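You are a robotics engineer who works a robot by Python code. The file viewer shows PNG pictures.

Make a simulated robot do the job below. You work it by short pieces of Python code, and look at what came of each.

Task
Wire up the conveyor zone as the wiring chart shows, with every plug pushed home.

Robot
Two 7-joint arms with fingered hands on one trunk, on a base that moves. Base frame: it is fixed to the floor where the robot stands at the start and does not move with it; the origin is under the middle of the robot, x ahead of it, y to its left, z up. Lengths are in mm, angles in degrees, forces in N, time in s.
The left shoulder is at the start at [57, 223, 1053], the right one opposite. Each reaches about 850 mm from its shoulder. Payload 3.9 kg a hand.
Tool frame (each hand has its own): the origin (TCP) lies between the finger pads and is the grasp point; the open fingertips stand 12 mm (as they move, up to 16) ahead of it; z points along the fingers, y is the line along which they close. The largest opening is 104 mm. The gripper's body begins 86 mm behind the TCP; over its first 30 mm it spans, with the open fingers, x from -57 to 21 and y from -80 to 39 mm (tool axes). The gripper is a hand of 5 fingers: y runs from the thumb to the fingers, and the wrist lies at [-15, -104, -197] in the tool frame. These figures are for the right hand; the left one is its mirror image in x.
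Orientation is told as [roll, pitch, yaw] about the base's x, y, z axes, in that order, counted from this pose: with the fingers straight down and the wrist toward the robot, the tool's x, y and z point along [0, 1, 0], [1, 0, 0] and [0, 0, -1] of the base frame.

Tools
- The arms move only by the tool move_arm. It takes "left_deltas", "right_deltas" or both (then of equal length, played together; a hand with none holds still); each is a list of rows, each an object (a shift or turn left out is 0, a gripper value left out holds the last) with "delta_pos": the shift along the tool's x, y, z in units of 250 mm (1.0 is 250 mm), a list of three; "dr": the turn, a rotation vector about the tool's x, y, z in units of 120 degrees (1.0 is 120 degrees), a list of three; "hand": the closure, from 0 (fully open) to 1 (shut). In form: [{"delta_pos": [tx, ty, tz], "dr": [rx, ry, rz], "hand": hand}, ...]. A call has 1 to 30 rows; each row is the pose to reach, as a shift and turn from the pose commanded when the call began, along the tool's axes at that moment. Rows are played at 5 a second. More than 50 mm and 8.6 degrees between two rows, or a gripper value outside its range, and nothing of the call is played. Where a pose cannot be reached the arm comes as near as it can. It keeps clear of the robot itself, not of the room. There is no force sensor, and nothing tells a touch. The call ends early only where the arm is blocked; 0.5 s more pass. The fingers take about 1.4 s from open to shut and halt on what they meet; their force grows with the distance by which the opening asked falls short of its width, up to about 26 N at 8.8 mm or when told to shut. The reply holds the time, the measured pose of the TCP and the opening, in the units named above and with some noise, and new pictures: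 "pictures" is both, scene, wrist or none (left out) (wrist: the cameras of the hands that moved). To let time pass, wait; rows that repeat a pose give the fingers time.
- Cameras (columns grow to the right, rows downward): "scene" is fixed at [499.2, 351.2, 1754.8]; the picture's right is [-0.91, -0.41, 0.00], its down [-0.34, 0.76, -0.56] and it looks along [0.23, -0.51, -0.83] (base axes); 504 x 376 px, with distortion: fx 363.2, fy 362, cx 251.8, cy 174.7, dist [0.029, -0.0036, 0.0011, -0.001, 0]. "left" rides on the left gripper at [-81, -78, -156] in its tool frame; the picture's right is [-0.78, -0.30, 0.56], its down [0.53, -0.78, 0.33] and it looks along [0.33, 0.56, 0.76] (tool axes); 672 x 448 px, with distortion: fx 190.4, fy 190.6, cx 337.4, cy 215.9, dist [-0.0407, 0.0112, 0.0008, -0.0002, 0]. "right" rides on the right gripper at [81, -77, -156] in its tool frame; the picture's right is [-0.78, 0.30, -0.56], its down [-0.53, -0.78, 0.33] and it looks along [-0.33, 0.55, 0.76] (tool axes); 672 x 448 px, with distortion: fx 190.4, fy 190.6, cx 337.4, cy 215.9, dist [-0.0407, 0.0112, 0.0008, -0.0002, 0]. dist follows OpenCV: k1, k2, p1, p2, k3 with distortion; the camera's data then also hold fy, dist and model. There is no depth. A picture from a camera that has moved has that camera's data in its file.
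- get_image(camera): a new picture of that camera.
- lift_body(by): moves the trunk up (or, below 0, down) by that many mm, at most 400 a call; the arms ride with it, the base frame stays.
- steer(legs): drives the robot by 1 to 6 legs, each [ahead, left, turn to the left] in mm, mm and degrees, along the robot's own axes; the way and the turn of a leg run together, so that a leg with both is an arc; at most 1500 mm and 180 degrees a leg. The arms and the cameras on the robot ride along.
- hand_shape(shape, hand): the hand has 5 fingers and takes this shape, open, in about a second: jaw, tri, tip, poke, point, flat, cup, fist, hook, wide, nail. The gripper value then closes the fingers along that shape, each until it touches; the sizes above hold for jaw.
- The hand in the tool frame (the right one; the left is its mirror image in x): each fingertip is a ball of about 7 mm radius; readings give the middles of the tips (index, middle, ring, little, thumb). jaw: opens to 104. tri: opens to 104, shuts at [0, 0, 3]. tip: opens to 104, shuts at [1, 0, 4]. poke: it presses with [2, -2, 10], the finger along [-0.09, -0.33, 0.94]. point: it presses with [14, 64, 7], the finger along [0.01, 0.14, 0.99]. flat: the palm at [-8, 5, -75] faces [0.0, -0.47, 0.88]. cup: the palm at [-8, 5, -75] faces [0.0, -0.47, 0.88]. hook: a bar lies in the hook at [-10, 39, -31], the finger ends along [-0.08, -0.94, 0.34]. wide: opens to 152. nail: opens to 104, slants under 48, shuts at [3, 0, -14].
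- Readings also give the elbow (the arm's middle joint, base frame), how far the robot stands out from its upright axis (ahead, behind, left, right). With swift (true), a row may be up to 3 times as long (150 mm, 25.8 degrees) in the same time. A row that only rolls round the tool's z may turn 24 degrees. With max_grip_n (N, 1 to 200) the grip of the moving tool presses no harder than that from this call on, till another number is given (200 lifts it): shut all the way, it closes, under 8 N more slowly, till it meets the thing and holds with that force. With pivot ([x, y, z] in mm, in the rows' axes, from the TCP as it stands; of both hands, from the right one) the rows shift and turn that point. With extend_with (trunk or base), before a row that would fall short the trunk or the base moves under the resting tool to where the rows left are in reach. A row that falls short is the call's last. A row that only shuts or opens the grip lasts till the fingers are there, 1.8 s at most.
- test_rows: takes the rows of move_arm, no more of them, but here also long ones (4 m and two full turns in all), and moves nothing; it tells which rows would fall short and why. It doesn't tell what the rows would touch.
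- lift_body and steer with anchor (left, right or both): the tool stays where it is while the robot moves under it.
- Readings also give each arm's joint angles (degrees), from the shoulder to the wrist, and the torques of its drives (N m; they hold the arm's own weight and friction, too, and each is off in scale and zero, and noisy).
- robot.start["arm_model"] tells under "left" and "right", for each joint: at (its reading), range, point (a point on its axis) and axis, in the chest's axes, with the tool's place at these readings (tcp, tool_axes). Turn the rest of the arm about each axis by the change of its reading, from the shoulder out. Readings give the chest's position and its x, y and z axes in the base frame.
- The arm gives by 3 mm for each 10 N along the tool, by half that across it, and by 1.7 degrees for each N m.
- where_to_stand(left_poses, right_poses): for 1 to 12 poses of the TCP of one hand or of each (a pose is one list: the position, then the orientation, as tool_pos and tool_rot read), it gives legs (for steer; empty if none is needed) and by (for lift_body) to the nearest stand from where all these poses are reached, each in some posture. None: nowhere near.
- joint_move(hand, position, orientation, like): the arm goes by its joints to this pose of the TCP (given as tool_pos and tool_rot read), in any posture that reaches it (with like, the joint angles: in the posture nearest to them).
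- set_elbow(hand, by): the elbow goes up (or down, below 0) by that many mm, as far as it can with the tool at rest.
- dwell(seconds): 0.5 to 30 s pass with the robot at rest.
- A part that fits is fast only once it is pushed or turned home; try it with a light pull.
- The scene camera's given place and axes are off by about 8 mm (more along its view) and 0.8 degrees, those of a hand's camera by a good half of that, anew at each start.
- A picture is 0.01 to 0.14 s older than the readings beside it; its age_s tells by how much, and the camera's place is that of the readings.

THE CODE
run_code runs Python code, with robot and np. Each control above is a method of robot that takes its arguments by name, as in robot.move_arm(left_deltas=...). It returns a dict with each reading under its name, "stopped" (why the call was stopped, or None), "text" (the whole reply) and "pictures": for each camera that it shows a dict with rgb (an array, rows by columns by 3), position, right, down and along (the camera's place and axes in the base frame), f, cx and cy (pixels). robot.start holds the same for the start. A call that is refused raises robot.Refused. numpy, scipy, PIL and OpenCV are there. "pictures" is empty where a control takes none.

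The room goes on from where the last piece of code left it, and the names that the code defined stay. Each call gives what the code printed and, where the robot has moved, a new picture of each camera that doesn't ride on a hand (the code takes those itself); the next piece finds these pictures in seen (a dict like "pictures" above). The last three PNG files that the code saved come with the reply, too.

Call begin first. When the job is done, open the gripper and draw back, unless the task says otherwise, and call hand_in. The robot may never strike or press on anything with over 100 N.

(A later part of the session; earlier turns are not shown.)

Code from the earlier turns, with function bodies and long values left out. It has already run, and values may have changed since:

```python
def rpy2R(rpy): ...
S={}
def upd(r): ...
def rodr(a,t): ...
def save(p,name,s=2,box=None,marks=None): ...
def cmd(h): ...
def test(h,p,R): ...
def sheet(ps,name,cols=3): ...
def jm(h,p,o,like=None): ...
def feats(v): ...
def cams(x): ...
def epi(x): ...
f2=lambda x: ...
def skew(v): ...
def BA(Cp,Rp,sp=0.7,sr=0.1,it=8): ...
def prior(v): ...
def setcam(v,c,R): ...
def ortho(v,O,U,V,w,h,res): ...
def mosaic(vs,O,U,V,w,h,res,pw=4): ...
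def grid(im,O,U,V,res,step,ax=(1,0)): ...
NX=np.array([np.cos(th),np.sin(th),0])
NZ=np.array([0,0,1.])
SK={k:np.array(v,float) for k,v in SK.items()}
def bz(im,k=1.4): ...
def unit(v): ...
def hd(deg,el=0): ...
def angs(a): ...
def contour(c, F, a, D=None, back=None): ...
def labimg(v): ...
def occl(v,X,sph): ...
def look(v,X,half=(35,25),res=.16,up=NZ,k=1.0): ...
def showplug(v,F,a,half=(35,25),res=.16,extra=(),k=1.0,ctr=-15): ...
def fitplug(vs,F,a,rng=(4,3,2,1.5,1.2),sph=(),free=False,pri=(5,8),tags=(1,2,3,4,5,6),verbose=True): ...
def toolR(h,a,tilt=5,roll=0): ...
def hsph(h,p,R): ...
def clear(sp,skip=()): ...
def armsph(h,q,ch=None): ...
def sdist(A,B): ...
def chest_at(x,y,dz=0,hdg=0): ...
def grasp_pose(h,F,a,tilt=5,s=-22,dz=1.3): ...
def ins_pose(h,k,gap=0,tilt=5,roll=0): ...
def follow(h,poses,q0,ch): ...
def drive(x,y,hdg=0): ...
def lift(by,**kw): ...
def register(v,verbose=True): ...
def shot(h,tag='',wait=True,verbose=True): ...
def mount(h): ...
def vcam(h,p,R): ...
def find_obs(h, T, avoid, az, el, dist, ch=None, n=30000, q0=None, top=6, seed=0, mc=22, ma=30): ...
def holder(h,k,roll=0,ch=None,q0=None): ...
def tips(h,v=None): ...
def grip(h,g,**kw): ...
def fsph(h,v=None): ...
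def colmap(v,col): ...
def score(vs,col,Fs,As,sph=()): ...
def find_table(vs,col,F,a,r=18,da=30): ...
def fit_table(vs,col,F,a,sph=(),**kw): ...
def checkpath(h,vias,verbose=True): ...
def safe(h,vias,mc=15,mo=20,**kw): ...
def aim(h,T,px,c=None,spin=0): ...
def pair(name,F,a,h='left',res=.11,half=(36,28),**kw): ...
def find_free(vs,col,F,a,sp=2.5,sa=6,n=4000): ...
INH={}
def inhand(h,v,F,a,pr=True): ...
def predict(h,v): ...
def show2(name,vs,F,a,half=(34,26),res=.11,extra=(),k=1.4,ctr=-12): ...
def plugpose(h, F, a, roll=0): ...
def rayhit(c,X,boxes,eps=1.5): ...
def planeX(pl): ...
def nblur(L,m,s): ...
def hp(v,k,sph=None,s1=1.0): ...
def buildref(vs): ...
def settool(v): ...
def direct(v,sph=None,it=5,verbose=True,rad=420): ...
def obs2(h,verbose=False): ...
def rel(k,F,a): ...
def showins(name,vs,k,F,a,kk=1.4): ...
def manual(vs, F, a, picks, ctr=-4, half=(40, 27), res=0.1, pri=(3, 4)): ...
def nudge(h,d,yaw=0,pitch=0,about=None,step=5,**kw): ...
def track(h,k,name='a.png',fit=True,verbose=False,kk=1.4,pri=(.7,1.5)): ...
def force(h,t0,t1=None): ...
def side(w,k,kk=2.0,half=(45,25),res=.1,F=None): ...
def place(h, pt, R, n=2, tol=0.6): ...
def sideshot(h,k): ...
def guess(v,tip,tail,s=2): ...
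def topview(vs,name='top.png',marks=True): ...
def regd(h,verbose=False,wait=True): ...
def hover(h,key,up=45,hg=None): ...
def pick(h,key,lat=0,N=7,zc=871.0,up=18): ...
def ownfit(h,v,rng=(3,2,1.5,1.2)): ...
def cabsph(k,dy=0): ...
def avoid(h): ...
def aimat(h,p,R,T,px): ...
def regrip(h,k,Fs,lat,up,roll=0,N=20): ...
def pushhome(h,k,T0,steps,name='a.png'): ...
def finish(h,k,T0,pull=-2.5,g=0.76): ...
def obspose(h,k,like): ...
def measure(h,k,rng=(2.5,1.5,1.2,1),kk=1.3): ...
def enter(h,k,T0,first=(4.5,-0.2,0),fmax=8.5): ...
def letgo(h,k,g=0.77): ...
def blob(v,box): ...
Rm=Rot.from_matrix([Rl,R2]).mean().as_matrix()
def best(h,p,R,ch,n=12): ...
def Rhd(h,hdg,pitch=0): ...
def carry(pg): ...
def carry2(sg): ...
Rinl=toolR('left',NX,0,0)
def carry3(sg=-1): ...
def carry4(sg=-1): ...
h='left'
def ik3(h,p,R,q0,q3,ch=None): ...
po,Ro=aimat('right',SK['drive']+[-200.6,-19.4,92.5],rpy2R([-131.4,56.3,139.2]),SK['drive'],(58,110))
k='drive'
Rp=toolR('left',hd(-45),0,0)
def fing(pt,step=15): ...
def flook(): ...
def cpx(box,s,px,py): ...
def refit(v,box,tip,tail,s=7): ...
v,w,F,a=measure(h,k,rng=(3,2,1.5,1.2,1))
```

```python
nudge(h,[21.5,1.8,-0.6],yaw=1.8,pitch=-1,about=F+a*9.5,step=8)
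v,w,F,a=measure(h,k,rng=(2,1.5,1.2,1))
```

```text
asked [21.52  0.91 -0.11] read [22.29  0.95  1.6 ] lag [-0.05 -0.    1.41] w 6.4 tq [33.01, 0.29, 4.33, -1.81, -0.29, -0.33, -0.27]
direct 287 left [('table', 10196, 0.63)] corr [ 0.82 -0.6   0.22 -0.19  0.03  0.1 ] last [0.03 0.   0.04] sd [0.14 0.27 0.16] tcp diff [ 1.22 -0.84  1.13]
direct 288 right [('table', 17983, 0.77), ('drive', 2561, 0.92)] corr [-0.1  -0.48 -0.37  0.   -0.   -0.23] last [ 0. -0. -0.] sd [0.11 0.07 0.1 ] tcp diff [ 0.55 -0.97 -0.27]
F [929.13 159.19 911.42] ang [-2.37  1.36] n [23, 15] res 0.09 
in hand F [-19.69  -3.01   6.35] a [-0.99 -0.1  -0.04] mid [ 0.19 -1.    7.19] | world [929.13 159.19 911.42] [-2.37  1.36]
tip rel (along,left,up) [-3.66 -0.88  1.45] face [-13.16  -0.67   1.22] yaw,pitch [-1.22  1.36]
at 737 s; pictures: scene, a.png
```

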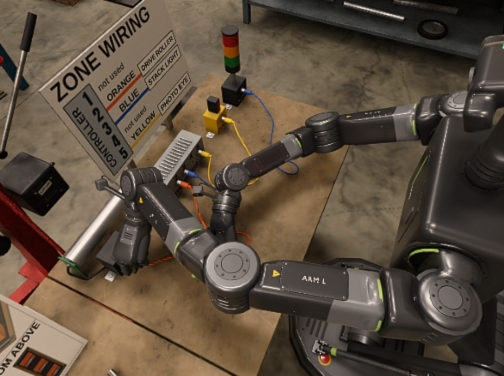

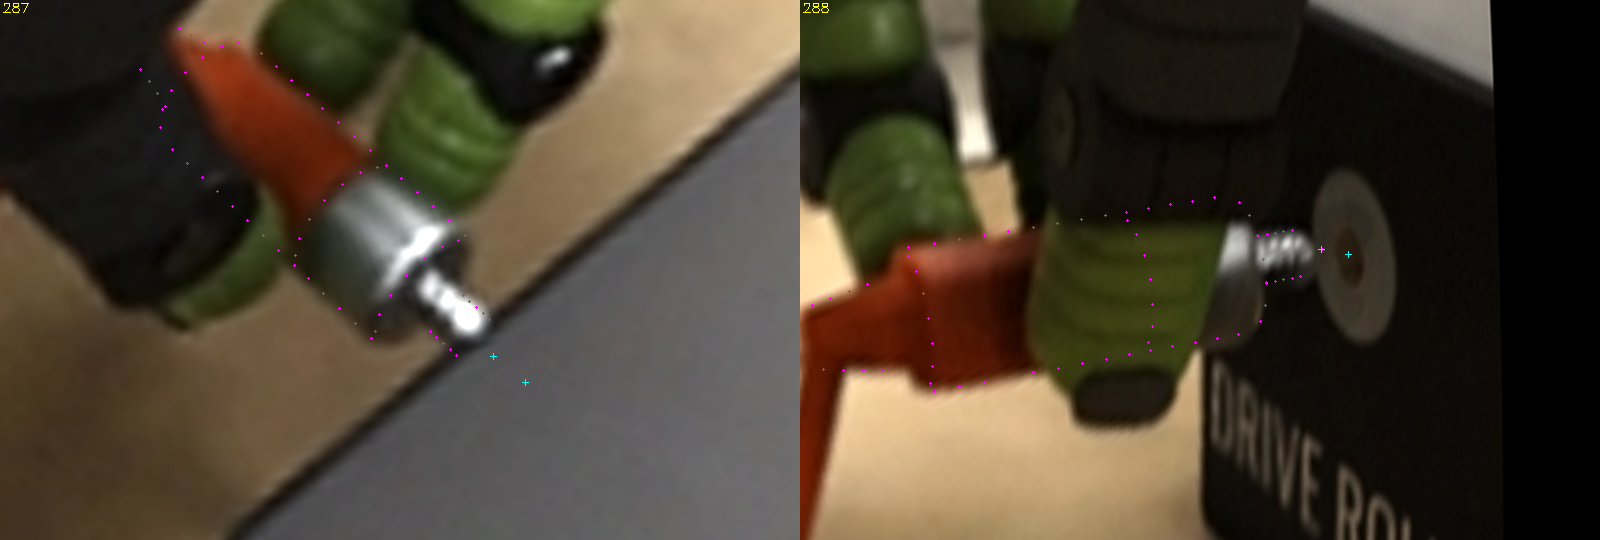

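```python
nudge(h,[0.8,0.8,-1.3],step=3)
v,w,F,a=measure(h,k,rng=(1.5,1.2,1))
```

```text
asked [ 0.8  0.8 -1.3] read [ 1.2  -0.18 -1.9 ] lag [ 0.76 -1.27  0.81] w 6.4 tq [32.48, 0.12, 4.16, -2.3, -0.3, -0.33, -0.22]
direct 289 left [('table', 9944, 0.64)] corr [-0.12  0.31  0.61 -0.19 -0.05  0.07] last [-0.08  0.01  0.1 ] sd [0.15 0.27 0.17] tcp diff [ 0.24 -0.14  1.42]
direct 290 right [('table', 18193, 0.76), ('drive', 2517, 0.91)] corr [-0.08 -0.51 -0.37  0.01 -0.   -0.23] last [ 0. -0. -0.] sd [0.11 0.08 0.1 ] tcp diff [ 0.56 -1.02 -0.24]
F [929.5  159.48 910.19] ang [-2.25  2.08] n [24, 17] res 0.08 
in hand F [-19.72  -3.13   5.99] a [-0.99 -0.1  -0.05] mid [ 0.15 -1.17  7.07] | world [929.5  159.48 910.19] [-2.25  2.08]
tip rel (along,left,up) [-3.3  -0.56  0.33] face [-12.79  -0.38  -0.01] yaw,pitch [-1.1   2.08]
at 738 s; pictures: scene, a.png
```

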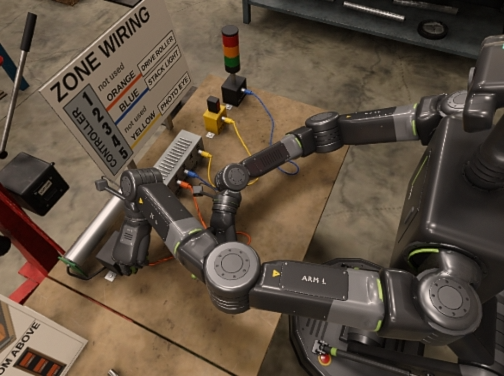

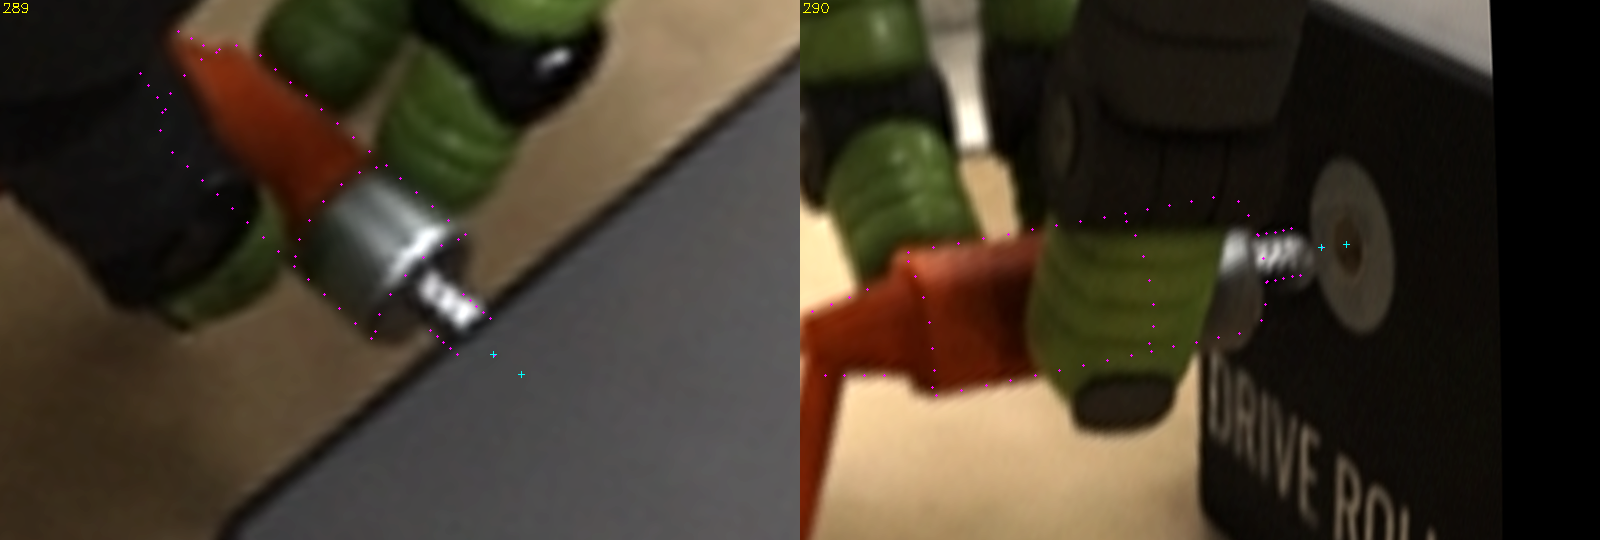

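```python
T0=np.array(S[h+'_joint torques'])
enter(h,k,T0,first=(5,0.5,0.1))
```

```text
asked [5.  0.5 0.1] read [ 2.58  1.15 -1.  ] lag [-1.56 -0.72 -0.29] w 6.4 tq [32.33, 0.27, 3.89, -2.4, -0.29, -0.32, -0.3]
force [ 0.45  0.3  -1.15]
width 5.7 [[-10.6, 9.9, 5.2], [8.0, 10.1, 4.0], [0.5, -14.4, 2.4]]
asked [ 4. -0.  0.] read [4.59 0.59 1.  ] lag [-1.07 -0.13  0.81] w 5.1 tq [33.88, -0.09, 3.82, -2.59, -0.64, 0.7, -0.16]
force [ 5.24  0.35 -1.08]
asked [ 2. -0.  0.] read [1.37 1.63 0.1 ] lag [-1.7   1.5   0.91] w 5.1 tq [34.62, -0.37, 4.02, -2.22, -0.63, 1.14, -0.07]
force [ 7.1  -0.4  -0.84]
asked [ 2. -0.  0.] read [ 0.34 -1.79  0.  ] lag [-3.37 -0.29  0.91] w 5.5 tq [35.39, -0.51, 4.04, -2.43, -0.88, 1.87, -0.03]
force [10.42 -0.16 -1.09]
asked [-3.5  0.   0. ] read [ 0.63 -1.29  0.2 ] lag [ 0.76 -1.58  1.11] w 6.0 tq [34.36, 0.64, 4.18, -1.91, -0.34, 0.22, -0.17]
force [ 2.81 -0.43  0.47]
at 743 s; pictures: scene, a.png
```

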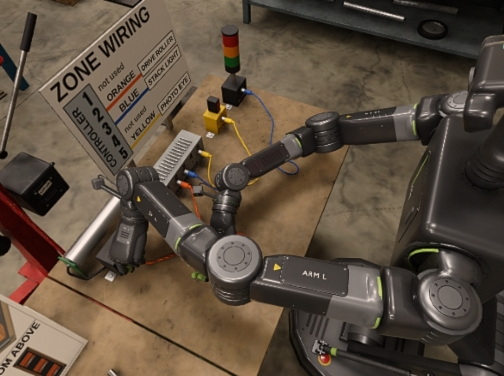

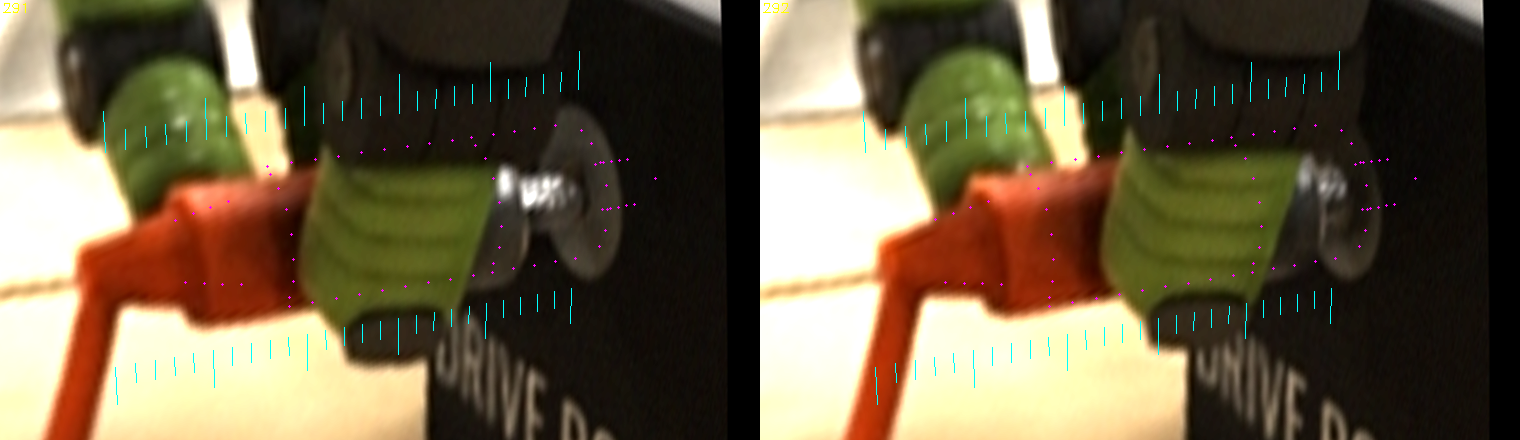

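```python
nudge(h,[3.8,0,0.0],step=2); print(force(h,T0))
nudge(h,[-4.2,0,0],step=3); print(force(h,T0))
mid=letgo(h,k,0.77)
```

```text
asked [3.8 0.  0. ] read [ 1.05  2.32 -0.1 ] lag [-2.09  0.64  1.31] w 6.0 tq [35.1, -0.24, 3.98, -2.65, -0.93, 1.51, 0.06]
[ 9.31  0.49 -0.84]
asked [-4.2  0.   0. ] read [-1.67 -1.63 -1.5 ] lag [ 0.45 -1.   -0.19] w 6.0 tq [33.91, 0.87, 3.92, -1.96, -0.33, -0.04, -0.17]
[1.79 0.01 0.21]
width 25.2 [[-8.8, 18.9, 3.5], [9.2, 19.2, 3.8], [-0.3, -20.1, 3.3]]
F [938.48 159.98 909.59] ang [-1.97  2.74] n [27, 24] res 0.18 
tip rel (along,left,up) [ 5.66  0.17 -0.16] face [-3.82  0.3  -0.61] yaw,pitch [-0.82  2.74]
mid [-26.8    0.63  -1.71] tool [-23.38   2.38   5.73]
at 747 s; pictures: scene, a.png
```

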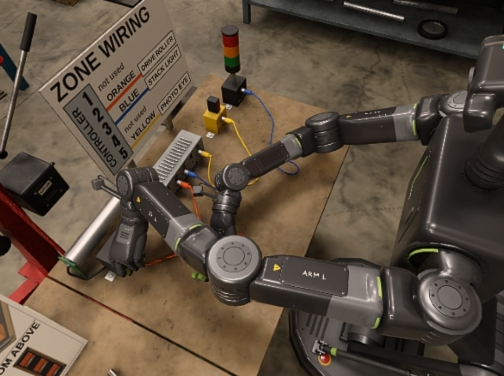

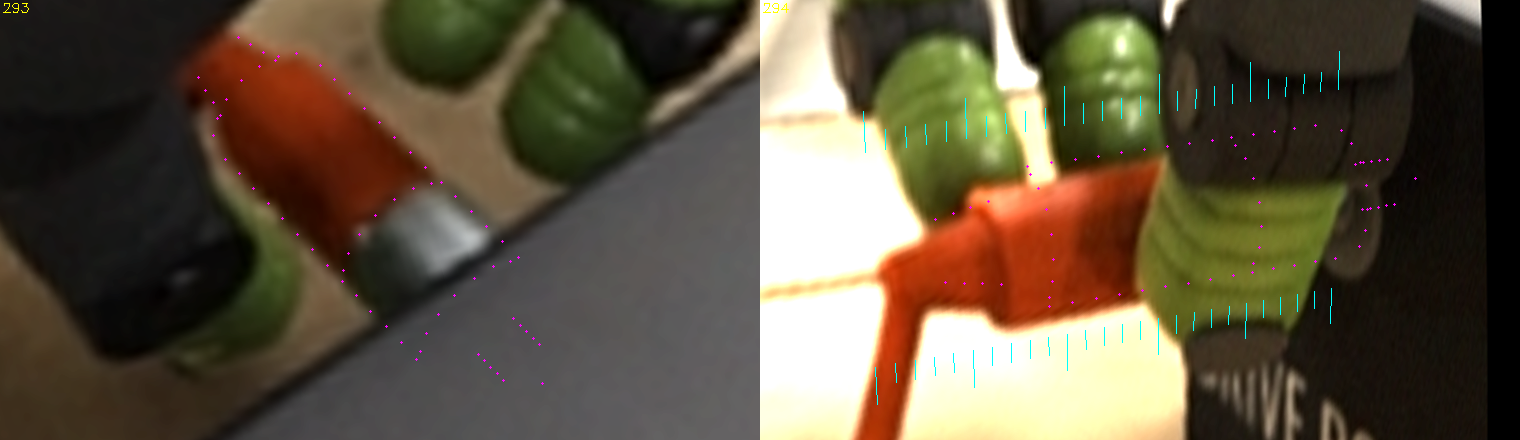

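```python
T0=regrip(h,k,-4.3,0.3,0.5,N=18)
i1=sideshot(h,k)
nudge(h,[3,0,0],step=1.5); print(force(h,T0)); i2=sideshot(h,k); sheet([i1,i2],'a.png',2)
```

```text
place err [-0.58 -0.2   0.72] rot [-0.39  0.34  0.07]
place err [ 0.63 -0.11 -0.5 ] rot [-0.28 -0.02  0.05]
width 8.1 [[-7.9, 9.7, 4.2], [8.4, 9.2, 4.0], [0.6, -14.8, 3.5]]
force [0.75 0.   0.34]
asked [ 3. -0.  0.] read [ 0.32 -0.89 -1.  ] lag [-2.5  -1.38 -0.65] w 8.3 tq [34.72, -0.26, 5.89, -3.06, -0.9, 1.2, -0.09]
[ 7.7  -0.35  0.29]
at 753 s; pictures: scene, a.png
```

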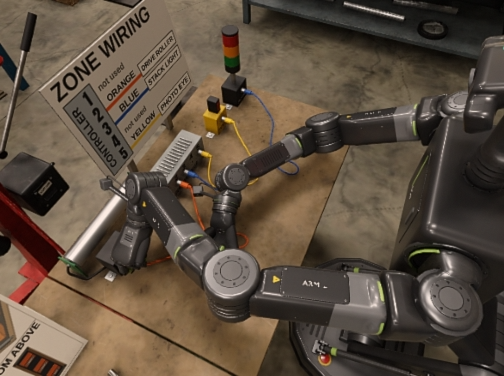

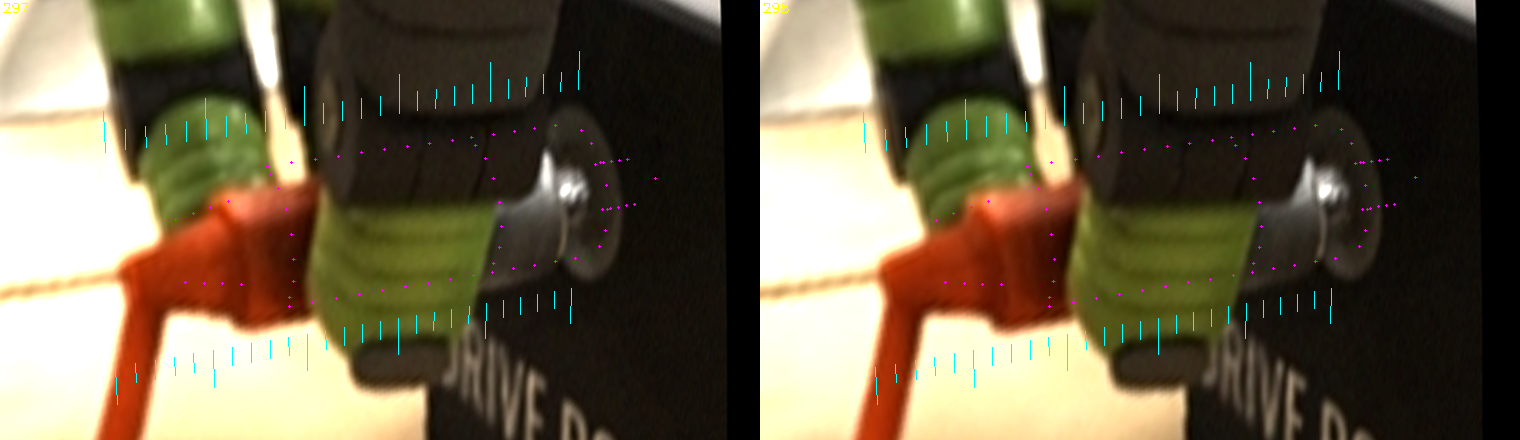

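```python
ims=[]
for d in ([2.5,0,0.7],[2.5,0,0.4],[2.5,0,0],[2,0,0]):
    nudge(h,d,step=1.5); f=force(h,T0); print('force',f); ims.append(sideshot(h,k))
    if f[0]>22 or abs(f[2])>4.5: break
sheet(ims,'a.png',2)
```

```text
asked [ 2.5 -0.   0.7] read [0.87 1.32 1.4 ] lag [-4.03  0.04 -0.05] w 8.3 tq [36.58, -0.8, 5.84, -2.93, -1.08, 1.52, 0.06]
force [ 9.36 -0.87  2.06]
asked [ 2.5 -0.   0.4] read [ 2.09  0.34 -1.4 ] lag [-4.53  0.18 -1.75] w 7.4 tq [37.54, -0.68, 6.15, -3.65, -1.56, 2.58, 0.12]
force [14.52 -0.22  1.32]
asked [ 2.5 -0.   0. ] read [ 3.33 -1.43  1.9 ] lag [-3.6  -1.26  0.05] w 7.4 tq [36.49, -0.05, 5.61, -2.53, -1.24, 2.03, 0.11]
force [11.61 -0.46  0.77]
asked [ 2. -0.  0.] read [ 1.36  1.93 -1.  ] lag [-4.34  0.67 -0.85] w 7.7 tq [37.59, -0.1, 5.67, -3.77, -1.65, 2.65, 0.2]
force [15.17  0.7   0.92]
at 758 s; pictures: scene, a.png
```

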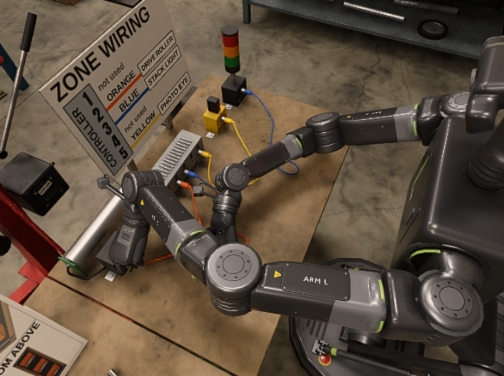

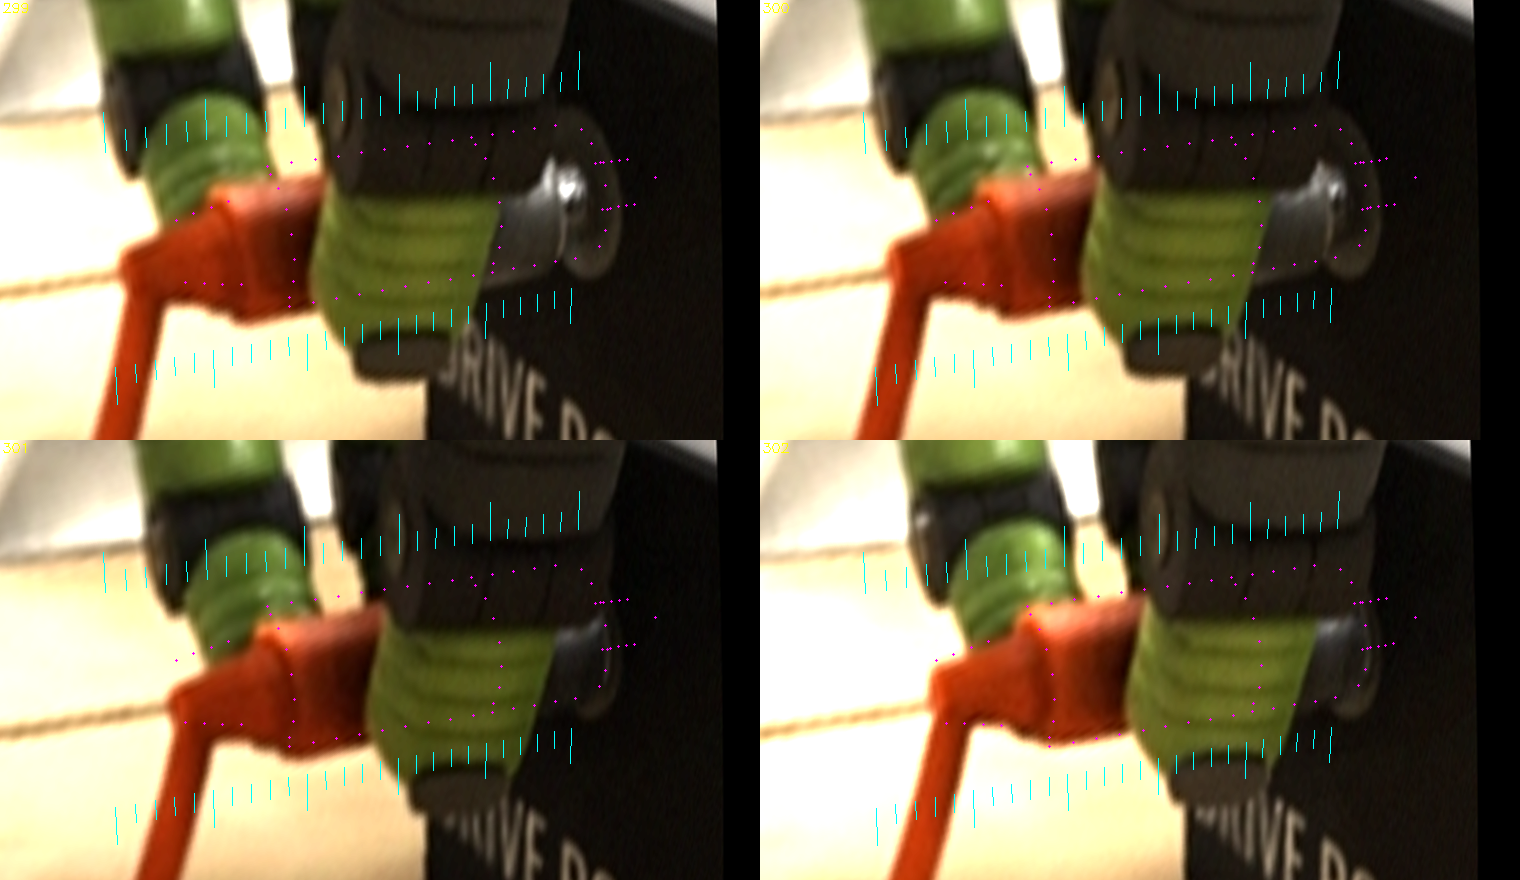

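```python
pushhome(h,k,T0,[[1.5,0,0],[-7,0,-0.4],[-3,0,-0.5]])
```

```text
asked [ 1.5 -0.   0. ] read [ 0.1  0.  -0.2] lag [-5.74  0.57 -1.15] w 8.0 tq [37.29, -0.65, 5.64, -3.78, -1.72, 3.3, 0.26]
force [18.02  0.47 -0.73]
asked [-7.  -0.  -0.4] read [-0.88 -1.22 -0.4 ] lag [ 0.38 -0.65 -1.15] w 8.4 tq [34.17, 0.32, 5.3, -2.04, -0.44, 0.34, -0.06]
force [ 3.42 -0.67  0.9 ]
asked [-3.   0.  -0.5] read [-2.19 -0.44  1.1 ] lag [ 1.09 -1.19  0.55] w 8.4 tq [32.29, 1.47, 4.41, -2.37, -0.09, -1.23, -0.26]
force [-3.4  1.1  1. ]
at 762 s; pictures: scene, a.png
```

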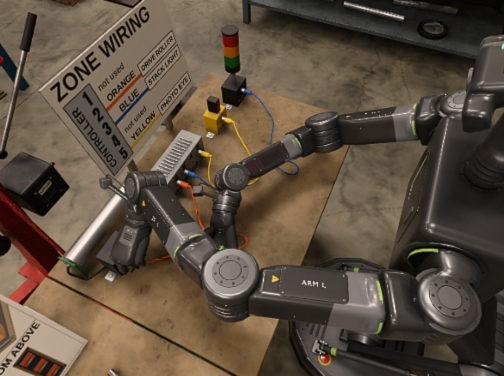

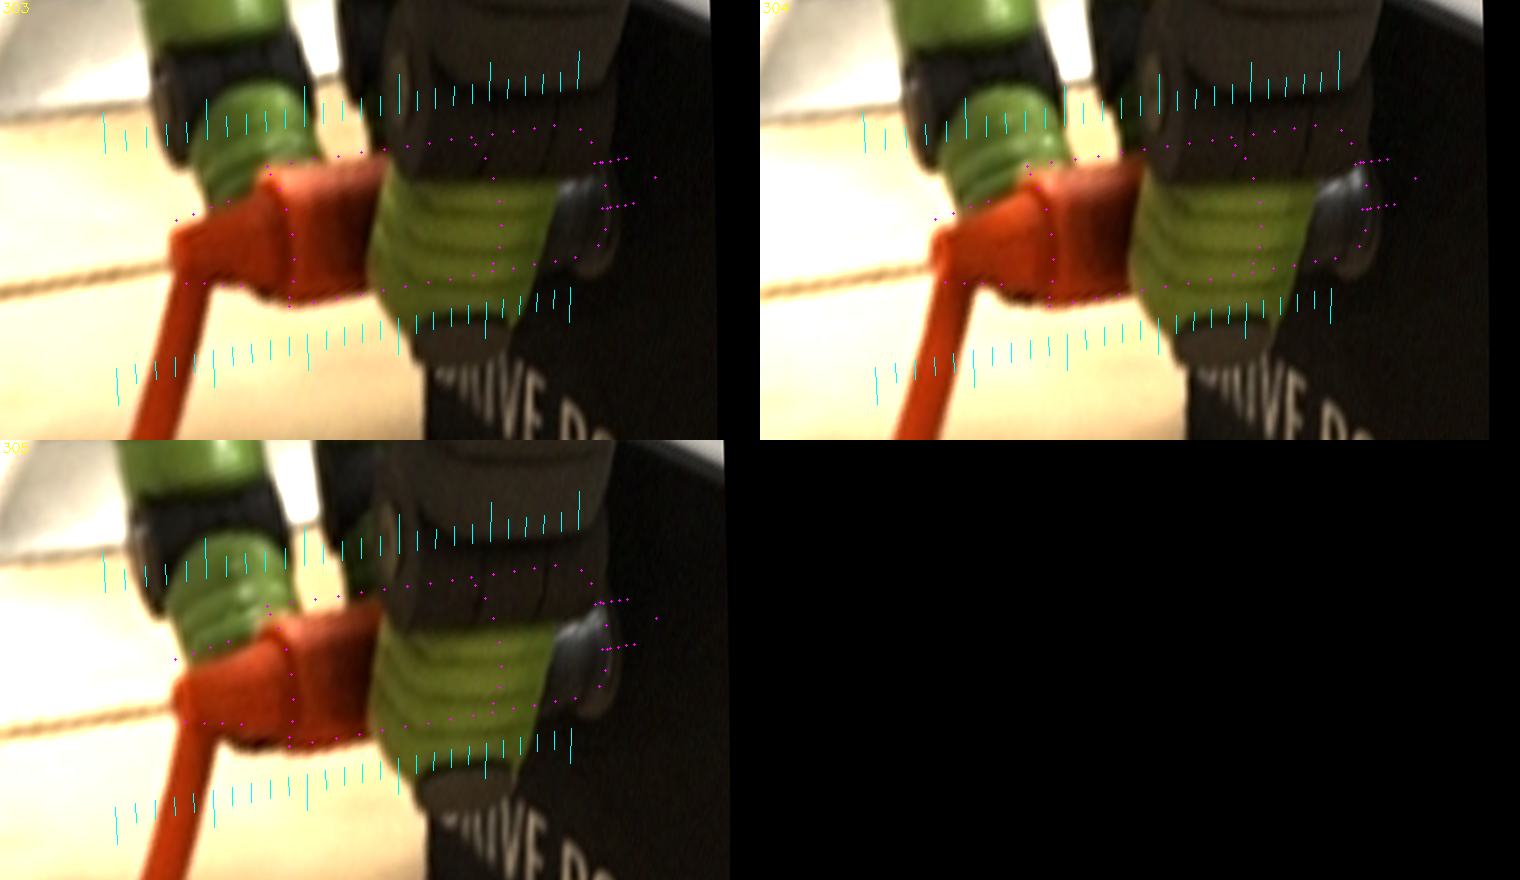

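```python
nudge(h,[2.5,1.0,0.3],step=2); print(force(h,T0)); i1=sideshot(h,k)
grip(h,0.76); i2=sideshot(h,k)
nudge(h,[-4,0,30],step=10); nudge(h,[-25,0,45],step=25)
i3=sideshot(h,k)
v,w=obs2(h); F,a,_=fitplug([v,w],SK[k],NX,sph=fsph(h,v),rng=(2,1.5,1.2),tags=(1,2,3,4,5,6),pri=(2,5)); rel(k,F,a)
sheet([i1,i2,i3,showplug(v,F,a,(38,22),.1,k=1.4)],'a.png',2)
```

```text
asked [2.5 1.  0.3] read [ 0.1  0.  -0.3] lag [-1.71 -2.1   0.05] w 8.3 tq [32.32, 1.45, 3.97, -3.48, -0.9, 0.02, -0.17]
[ 3.35  2.93 -1.81]
width 25.1 [[-9.2, 18.7, 4.5], [9.8, 19.2, 3.9], [0.1, -20.1, 2.8]]
asked [-4.  0. 30.] read [-4.67 -1.49 30.7 ] lag [-0.52 -1.35  0.95] w 25.0 tq [32.67, 0.54, 5.03, -1.82, -0.19, -0.44, -0.24]
asked [-25.   0.  45.] read [-23.94   1.62  45.2 ] lag [0.54 0.27 1.15] w 25.0 tq [30.74, -0.24, 5.76, -2.48, -0.17, -0.4, -0.3]
F [943.16 160.83 909.43] ang [-1.17  2.09] n [51, 50] res 0.17 
tip rel (along,left,up) [10.33  1.24 -0.42] face [ 0.84  1.25 -0.77] yaw,pitch [-0.02  2.09]
at 769 s; pictures: scene, a.png
```

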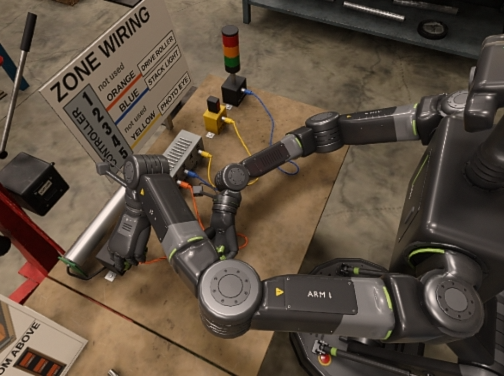

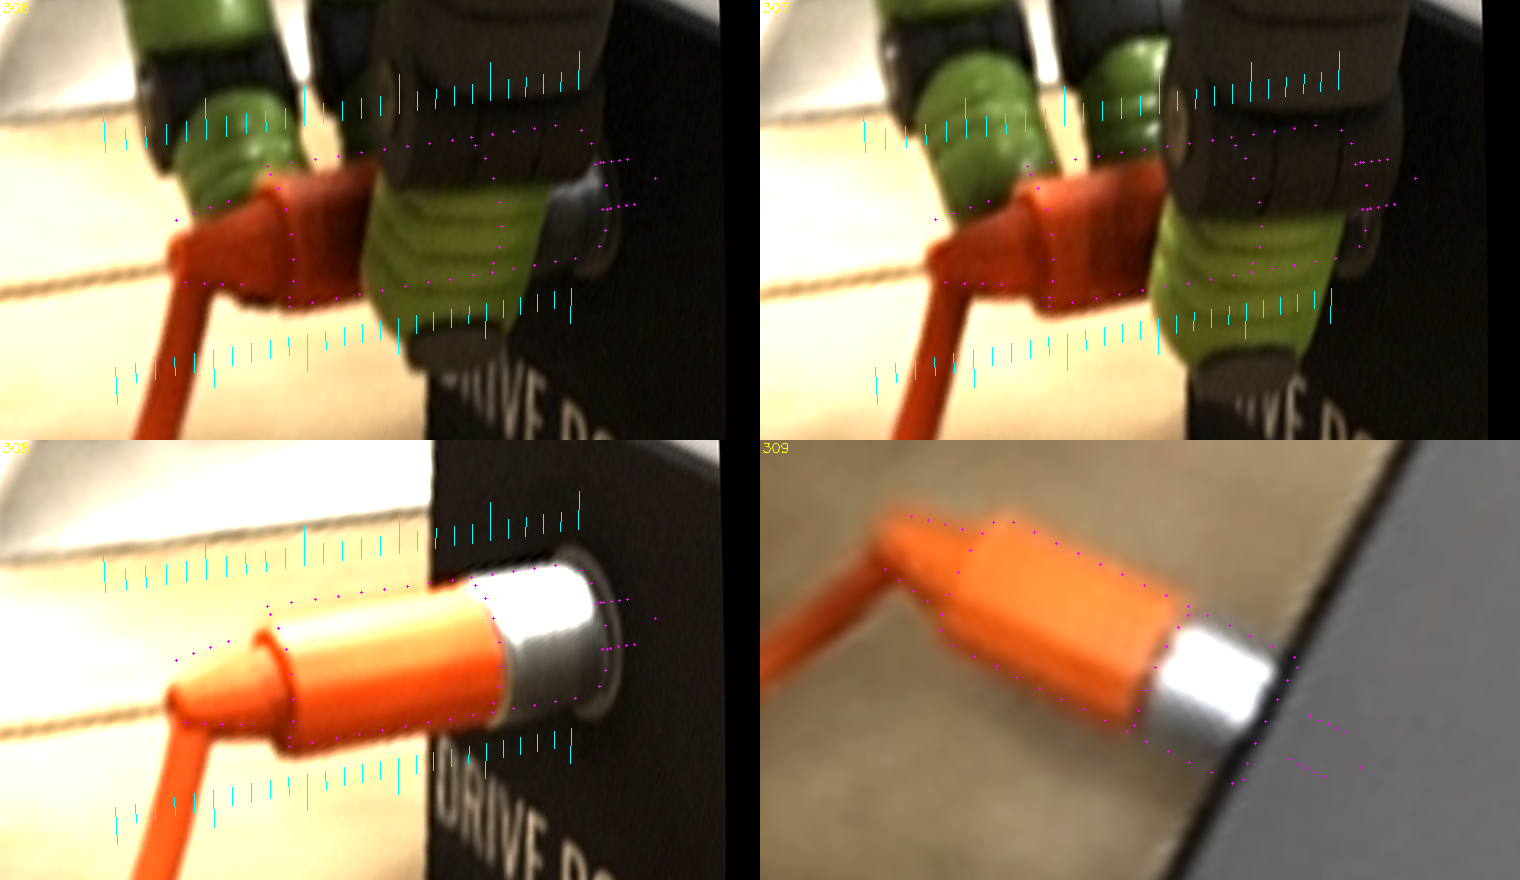

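```python
p,R=cmd('right'); safe('right',[(p+[-20,-130,50],R),([725,-205,1130],Rm),([740,-470,1120],rpy2R([0,-12,0]))],mo=15)
Rv=toolR('left',hd(-45),0,0)
safe('left',[([850,110,1010],Rv),([870,30,1010],Rv)])
vA=regd('left',True)
safe('left',[([860,-40,1020],toolR('left',hd(-60),0,0))])
vB=regd('left',True)
save(vA,'a.png',2); save(vB,'b.png',2);
```

```text
path n 24 env (71.8, 'ctrl') other 95 margin 20 ikerr 0.0 q [112.  80. -86. 122.  72. -72.  45.] | every row is in reach
right [738.2, -468.0, 1122.6] [0.1, -12.1, -0.2] q [ 92.  78. -62. 123.  71. -78.  44.] [394.1, -675.1, 1173.1]
path n 9 env (60.3, 'drive') other 304 margin 12 ikerr 0.0 q [ 109.   24. -107.   84.   70.  -90.  104.] | every row is in reach
left [870.3, 28.0, 1010.9] [0.0, 0.0, 45.0] q [103.  25. -97.  84.  63. -96. 101.] [606.2, 211.7, 1216.1]
direct 311 left [('table', 15713, 0.7), ('ctrl', 13340, 0.36)] corr [ 0.34 -0.16  0.34 -0.09  0.12 -0.01] last [ 0.01  0.02 -0.01] sd [0.21 0.25 0.1 ] tcp diff [0.37 0.19 0.88]
path n 2 env (72.2, 'ctrl') other 251 margin 22 ikerr 0.0 q [105.  20. -98.  86.  65. -90.  95.] | every row is in reach
left [859.0, -41.3, 1020.1] [-0.2, 0.2, 29.9] q [104.  21. -96.  87.  64. -92.  95.] [613.1, 189.9, 1219.6]
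direct 312 left [('table', 18984, 0.83), ('ctrl', 13841, 0.43)] corr [-0.66 -0.06 -0.76 -0.06  0.11  0.09] last [ 0. -0. -0.] sd [0.23 0.23 0.06] tcp diff [-0.44  0.24  0.2 ]
at 780 s; pictures: scene, a.png, b.png
```

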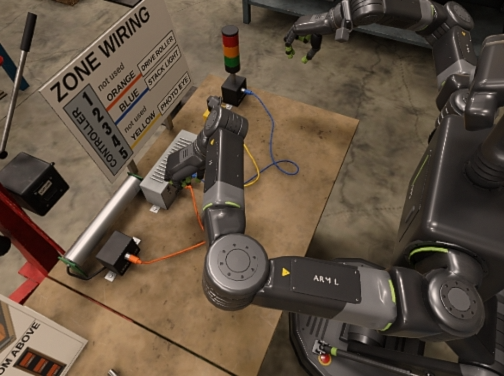

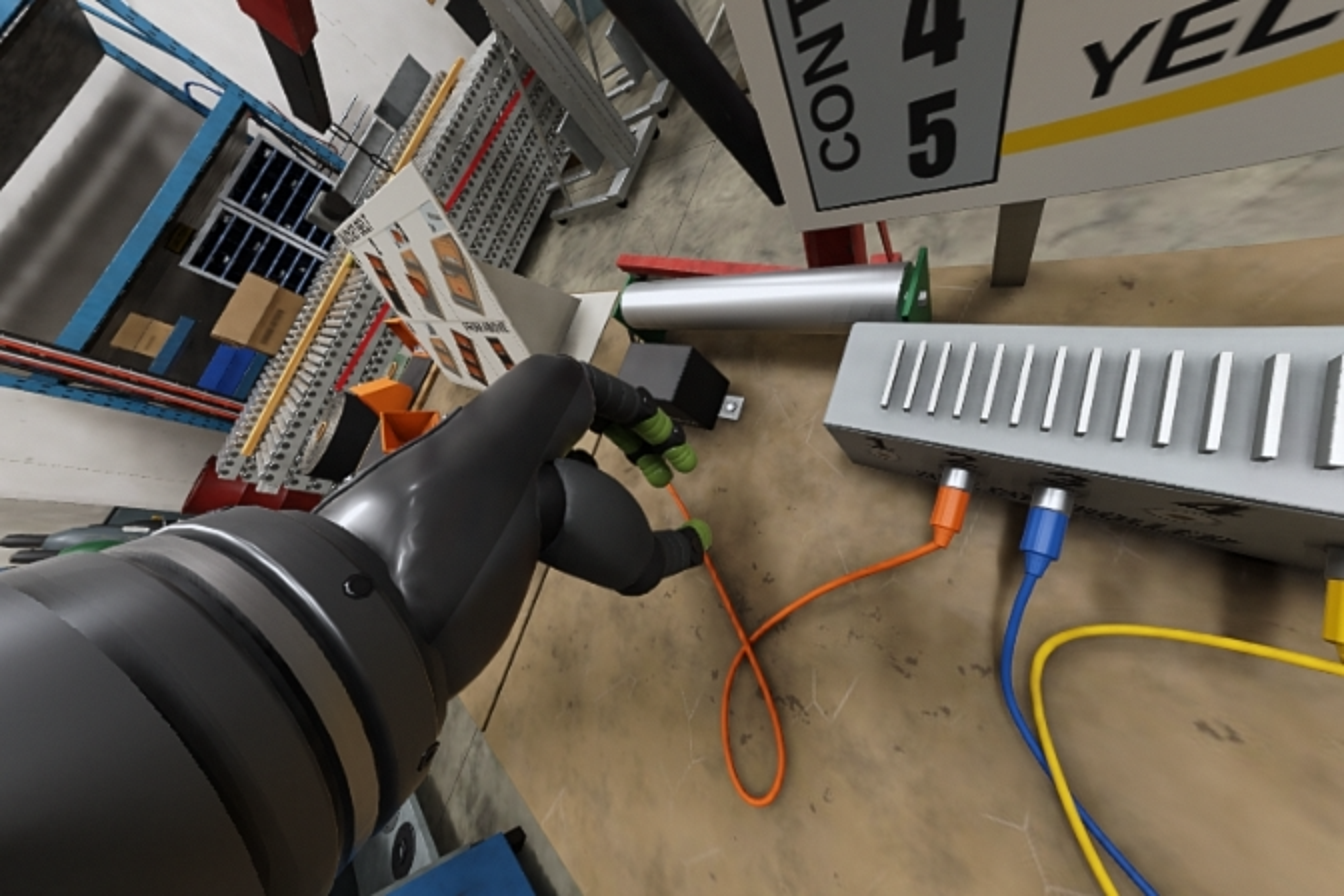

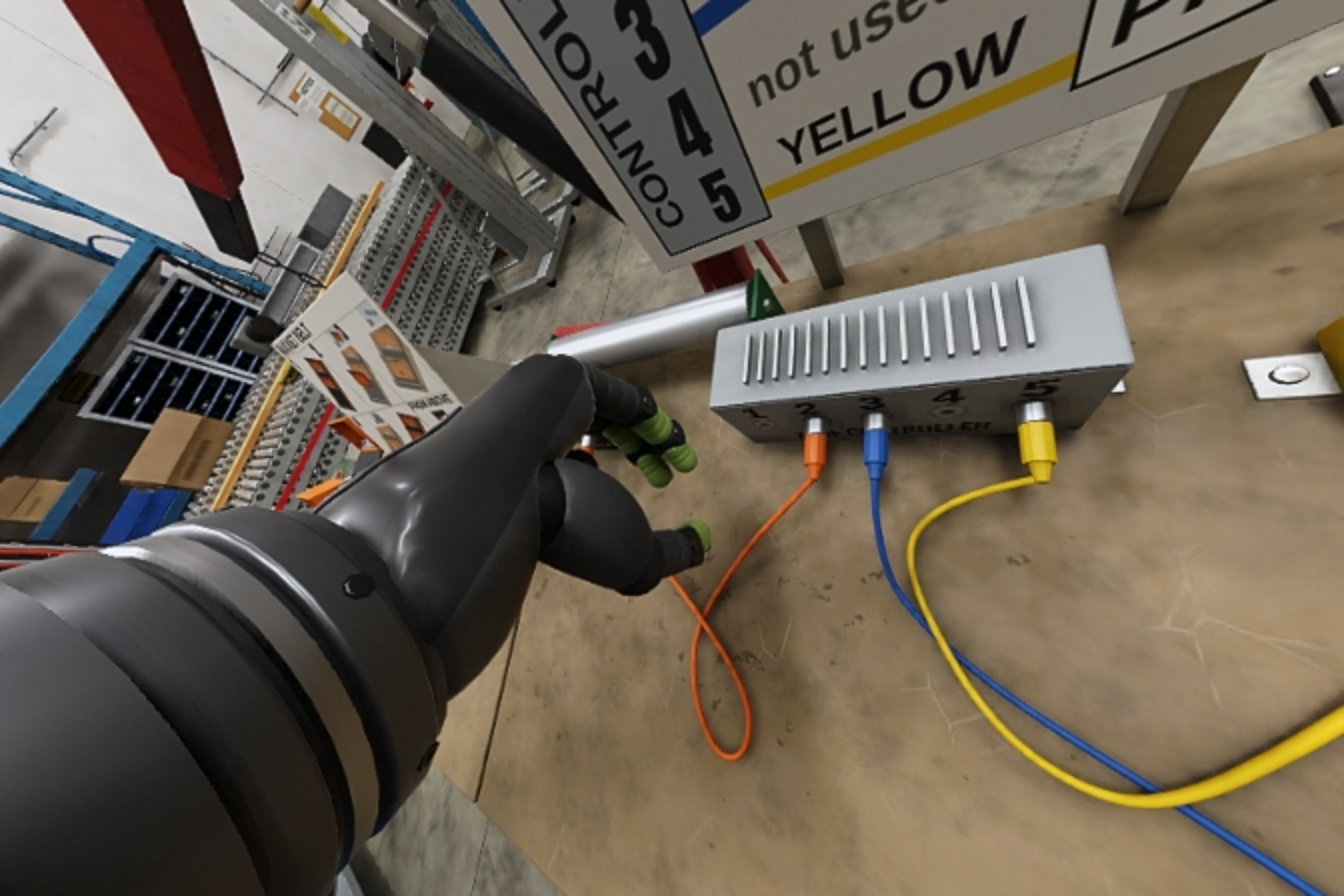

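```python
ims=[]
for kk_,vs in (('c2',[vA,vB]),('c3',[vA,vB]),('c5',[vB])):
    F,a,_=fitplug(vs,SK[kk_],NX,rng=(3,2,1.5,1.2),tags=(1,2,3,4,5,6),pri=(2,5),verbose=False); print(kk_,end=' '); rel(kk_,F,a)
    ims.append(showplug(vs[0],SK[kk_],NX,(32,26),.125,k=1.3))
safe('left',[([800,30,1080],toolR('left',hd(-70),0,0))])
Rr=toolR('right',hd(110),0,0)
safe('right',[([820,-520,1060],toolR('right',hd(90),0,0)),([840,-520,1020],toolR('right',hd(65),0,0))],mc=25)
vC=regd('right',True); save(vC,'b.png',2)
for kk_ in ('photo','stack'):
    F,a,_=fitplug([vC],SK[kk_],NX,rng=(3,2,1.5,1.2),tags=(1,2,3,4,5,6),pri=(2,5),verbose=False); print(kk_,end=' '); rel(kk_,F,a)
    ims.append(showplug(vC,SK[kk_],NX,(32,26),.125,k=1.3))
sheet(ims,'a.png',3)
```

```text
c2 tip rel (along,left,up) [ 8.74  0.53 -2.09] face [-0.71  0.47 -1.1 ] yaw,pitch [ 0.38 -5.95]
c3 tip rel (along,left,up) [ 8.94  0.12 -2.02] face [-0.48  0.41 -0.85] yaw,pitch [-1.76 -7.07]
c5 tip rel (along,left,up) [7.95 0.55 1.44] face [-1.5   0.83  2.33] yaw,pitch [-1.68 -5.38]
path n 3 env (106.8, 'ctrl') other 254 margin 24 ikerr 0.0 q [113.  38. -95. 105.  71. -90.  85.] | every row is in reach
left [798.7, 30.2, 1081.1] [0.0, 0.1, 19.9] q [110.  39. -92. 106.  69. -92.  85.] [561.6, 280.2, 1245.2]
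path n 7 env (50.6, 'tower') other 270 margin 30 ikerr 0.0 q [ 88.  62. -75.  95.  58. -81.  57.] | every row is in reach
right [837.5, -518.7, 1022.2] [-0.1, -0.1, -25.2] q [ 88.  62. -73.  97.  57. -83.  58.] [479.2, -634.3, 1154.8]
direct 313 right [('table', 20376, 0.69), ('photo', 3672, 0.03), ('stack', 3489, 0.36)] corr [-0.35  0.84 -0.22 -0.12 -0.13 -0.05] last [ 0.01 -0.02  0.  ] sd [0.27 0.26 0.07] tcp diff [0.06 0.45 1.22]
photo tip rel (along,left,up) [ 7.96 -0.22  2.21] face [-1.53 -0.33  2.75] yaw,pitch [ 0.62 -3.25]
stack tip rel (along,left,up) [ 8.96 -0.67  0.02] face [-0.53 -0.3   0.4 ] yaw,pitch [-2.22 -2.27]
at 783 s; pictures: scene, b.png, a.png
```

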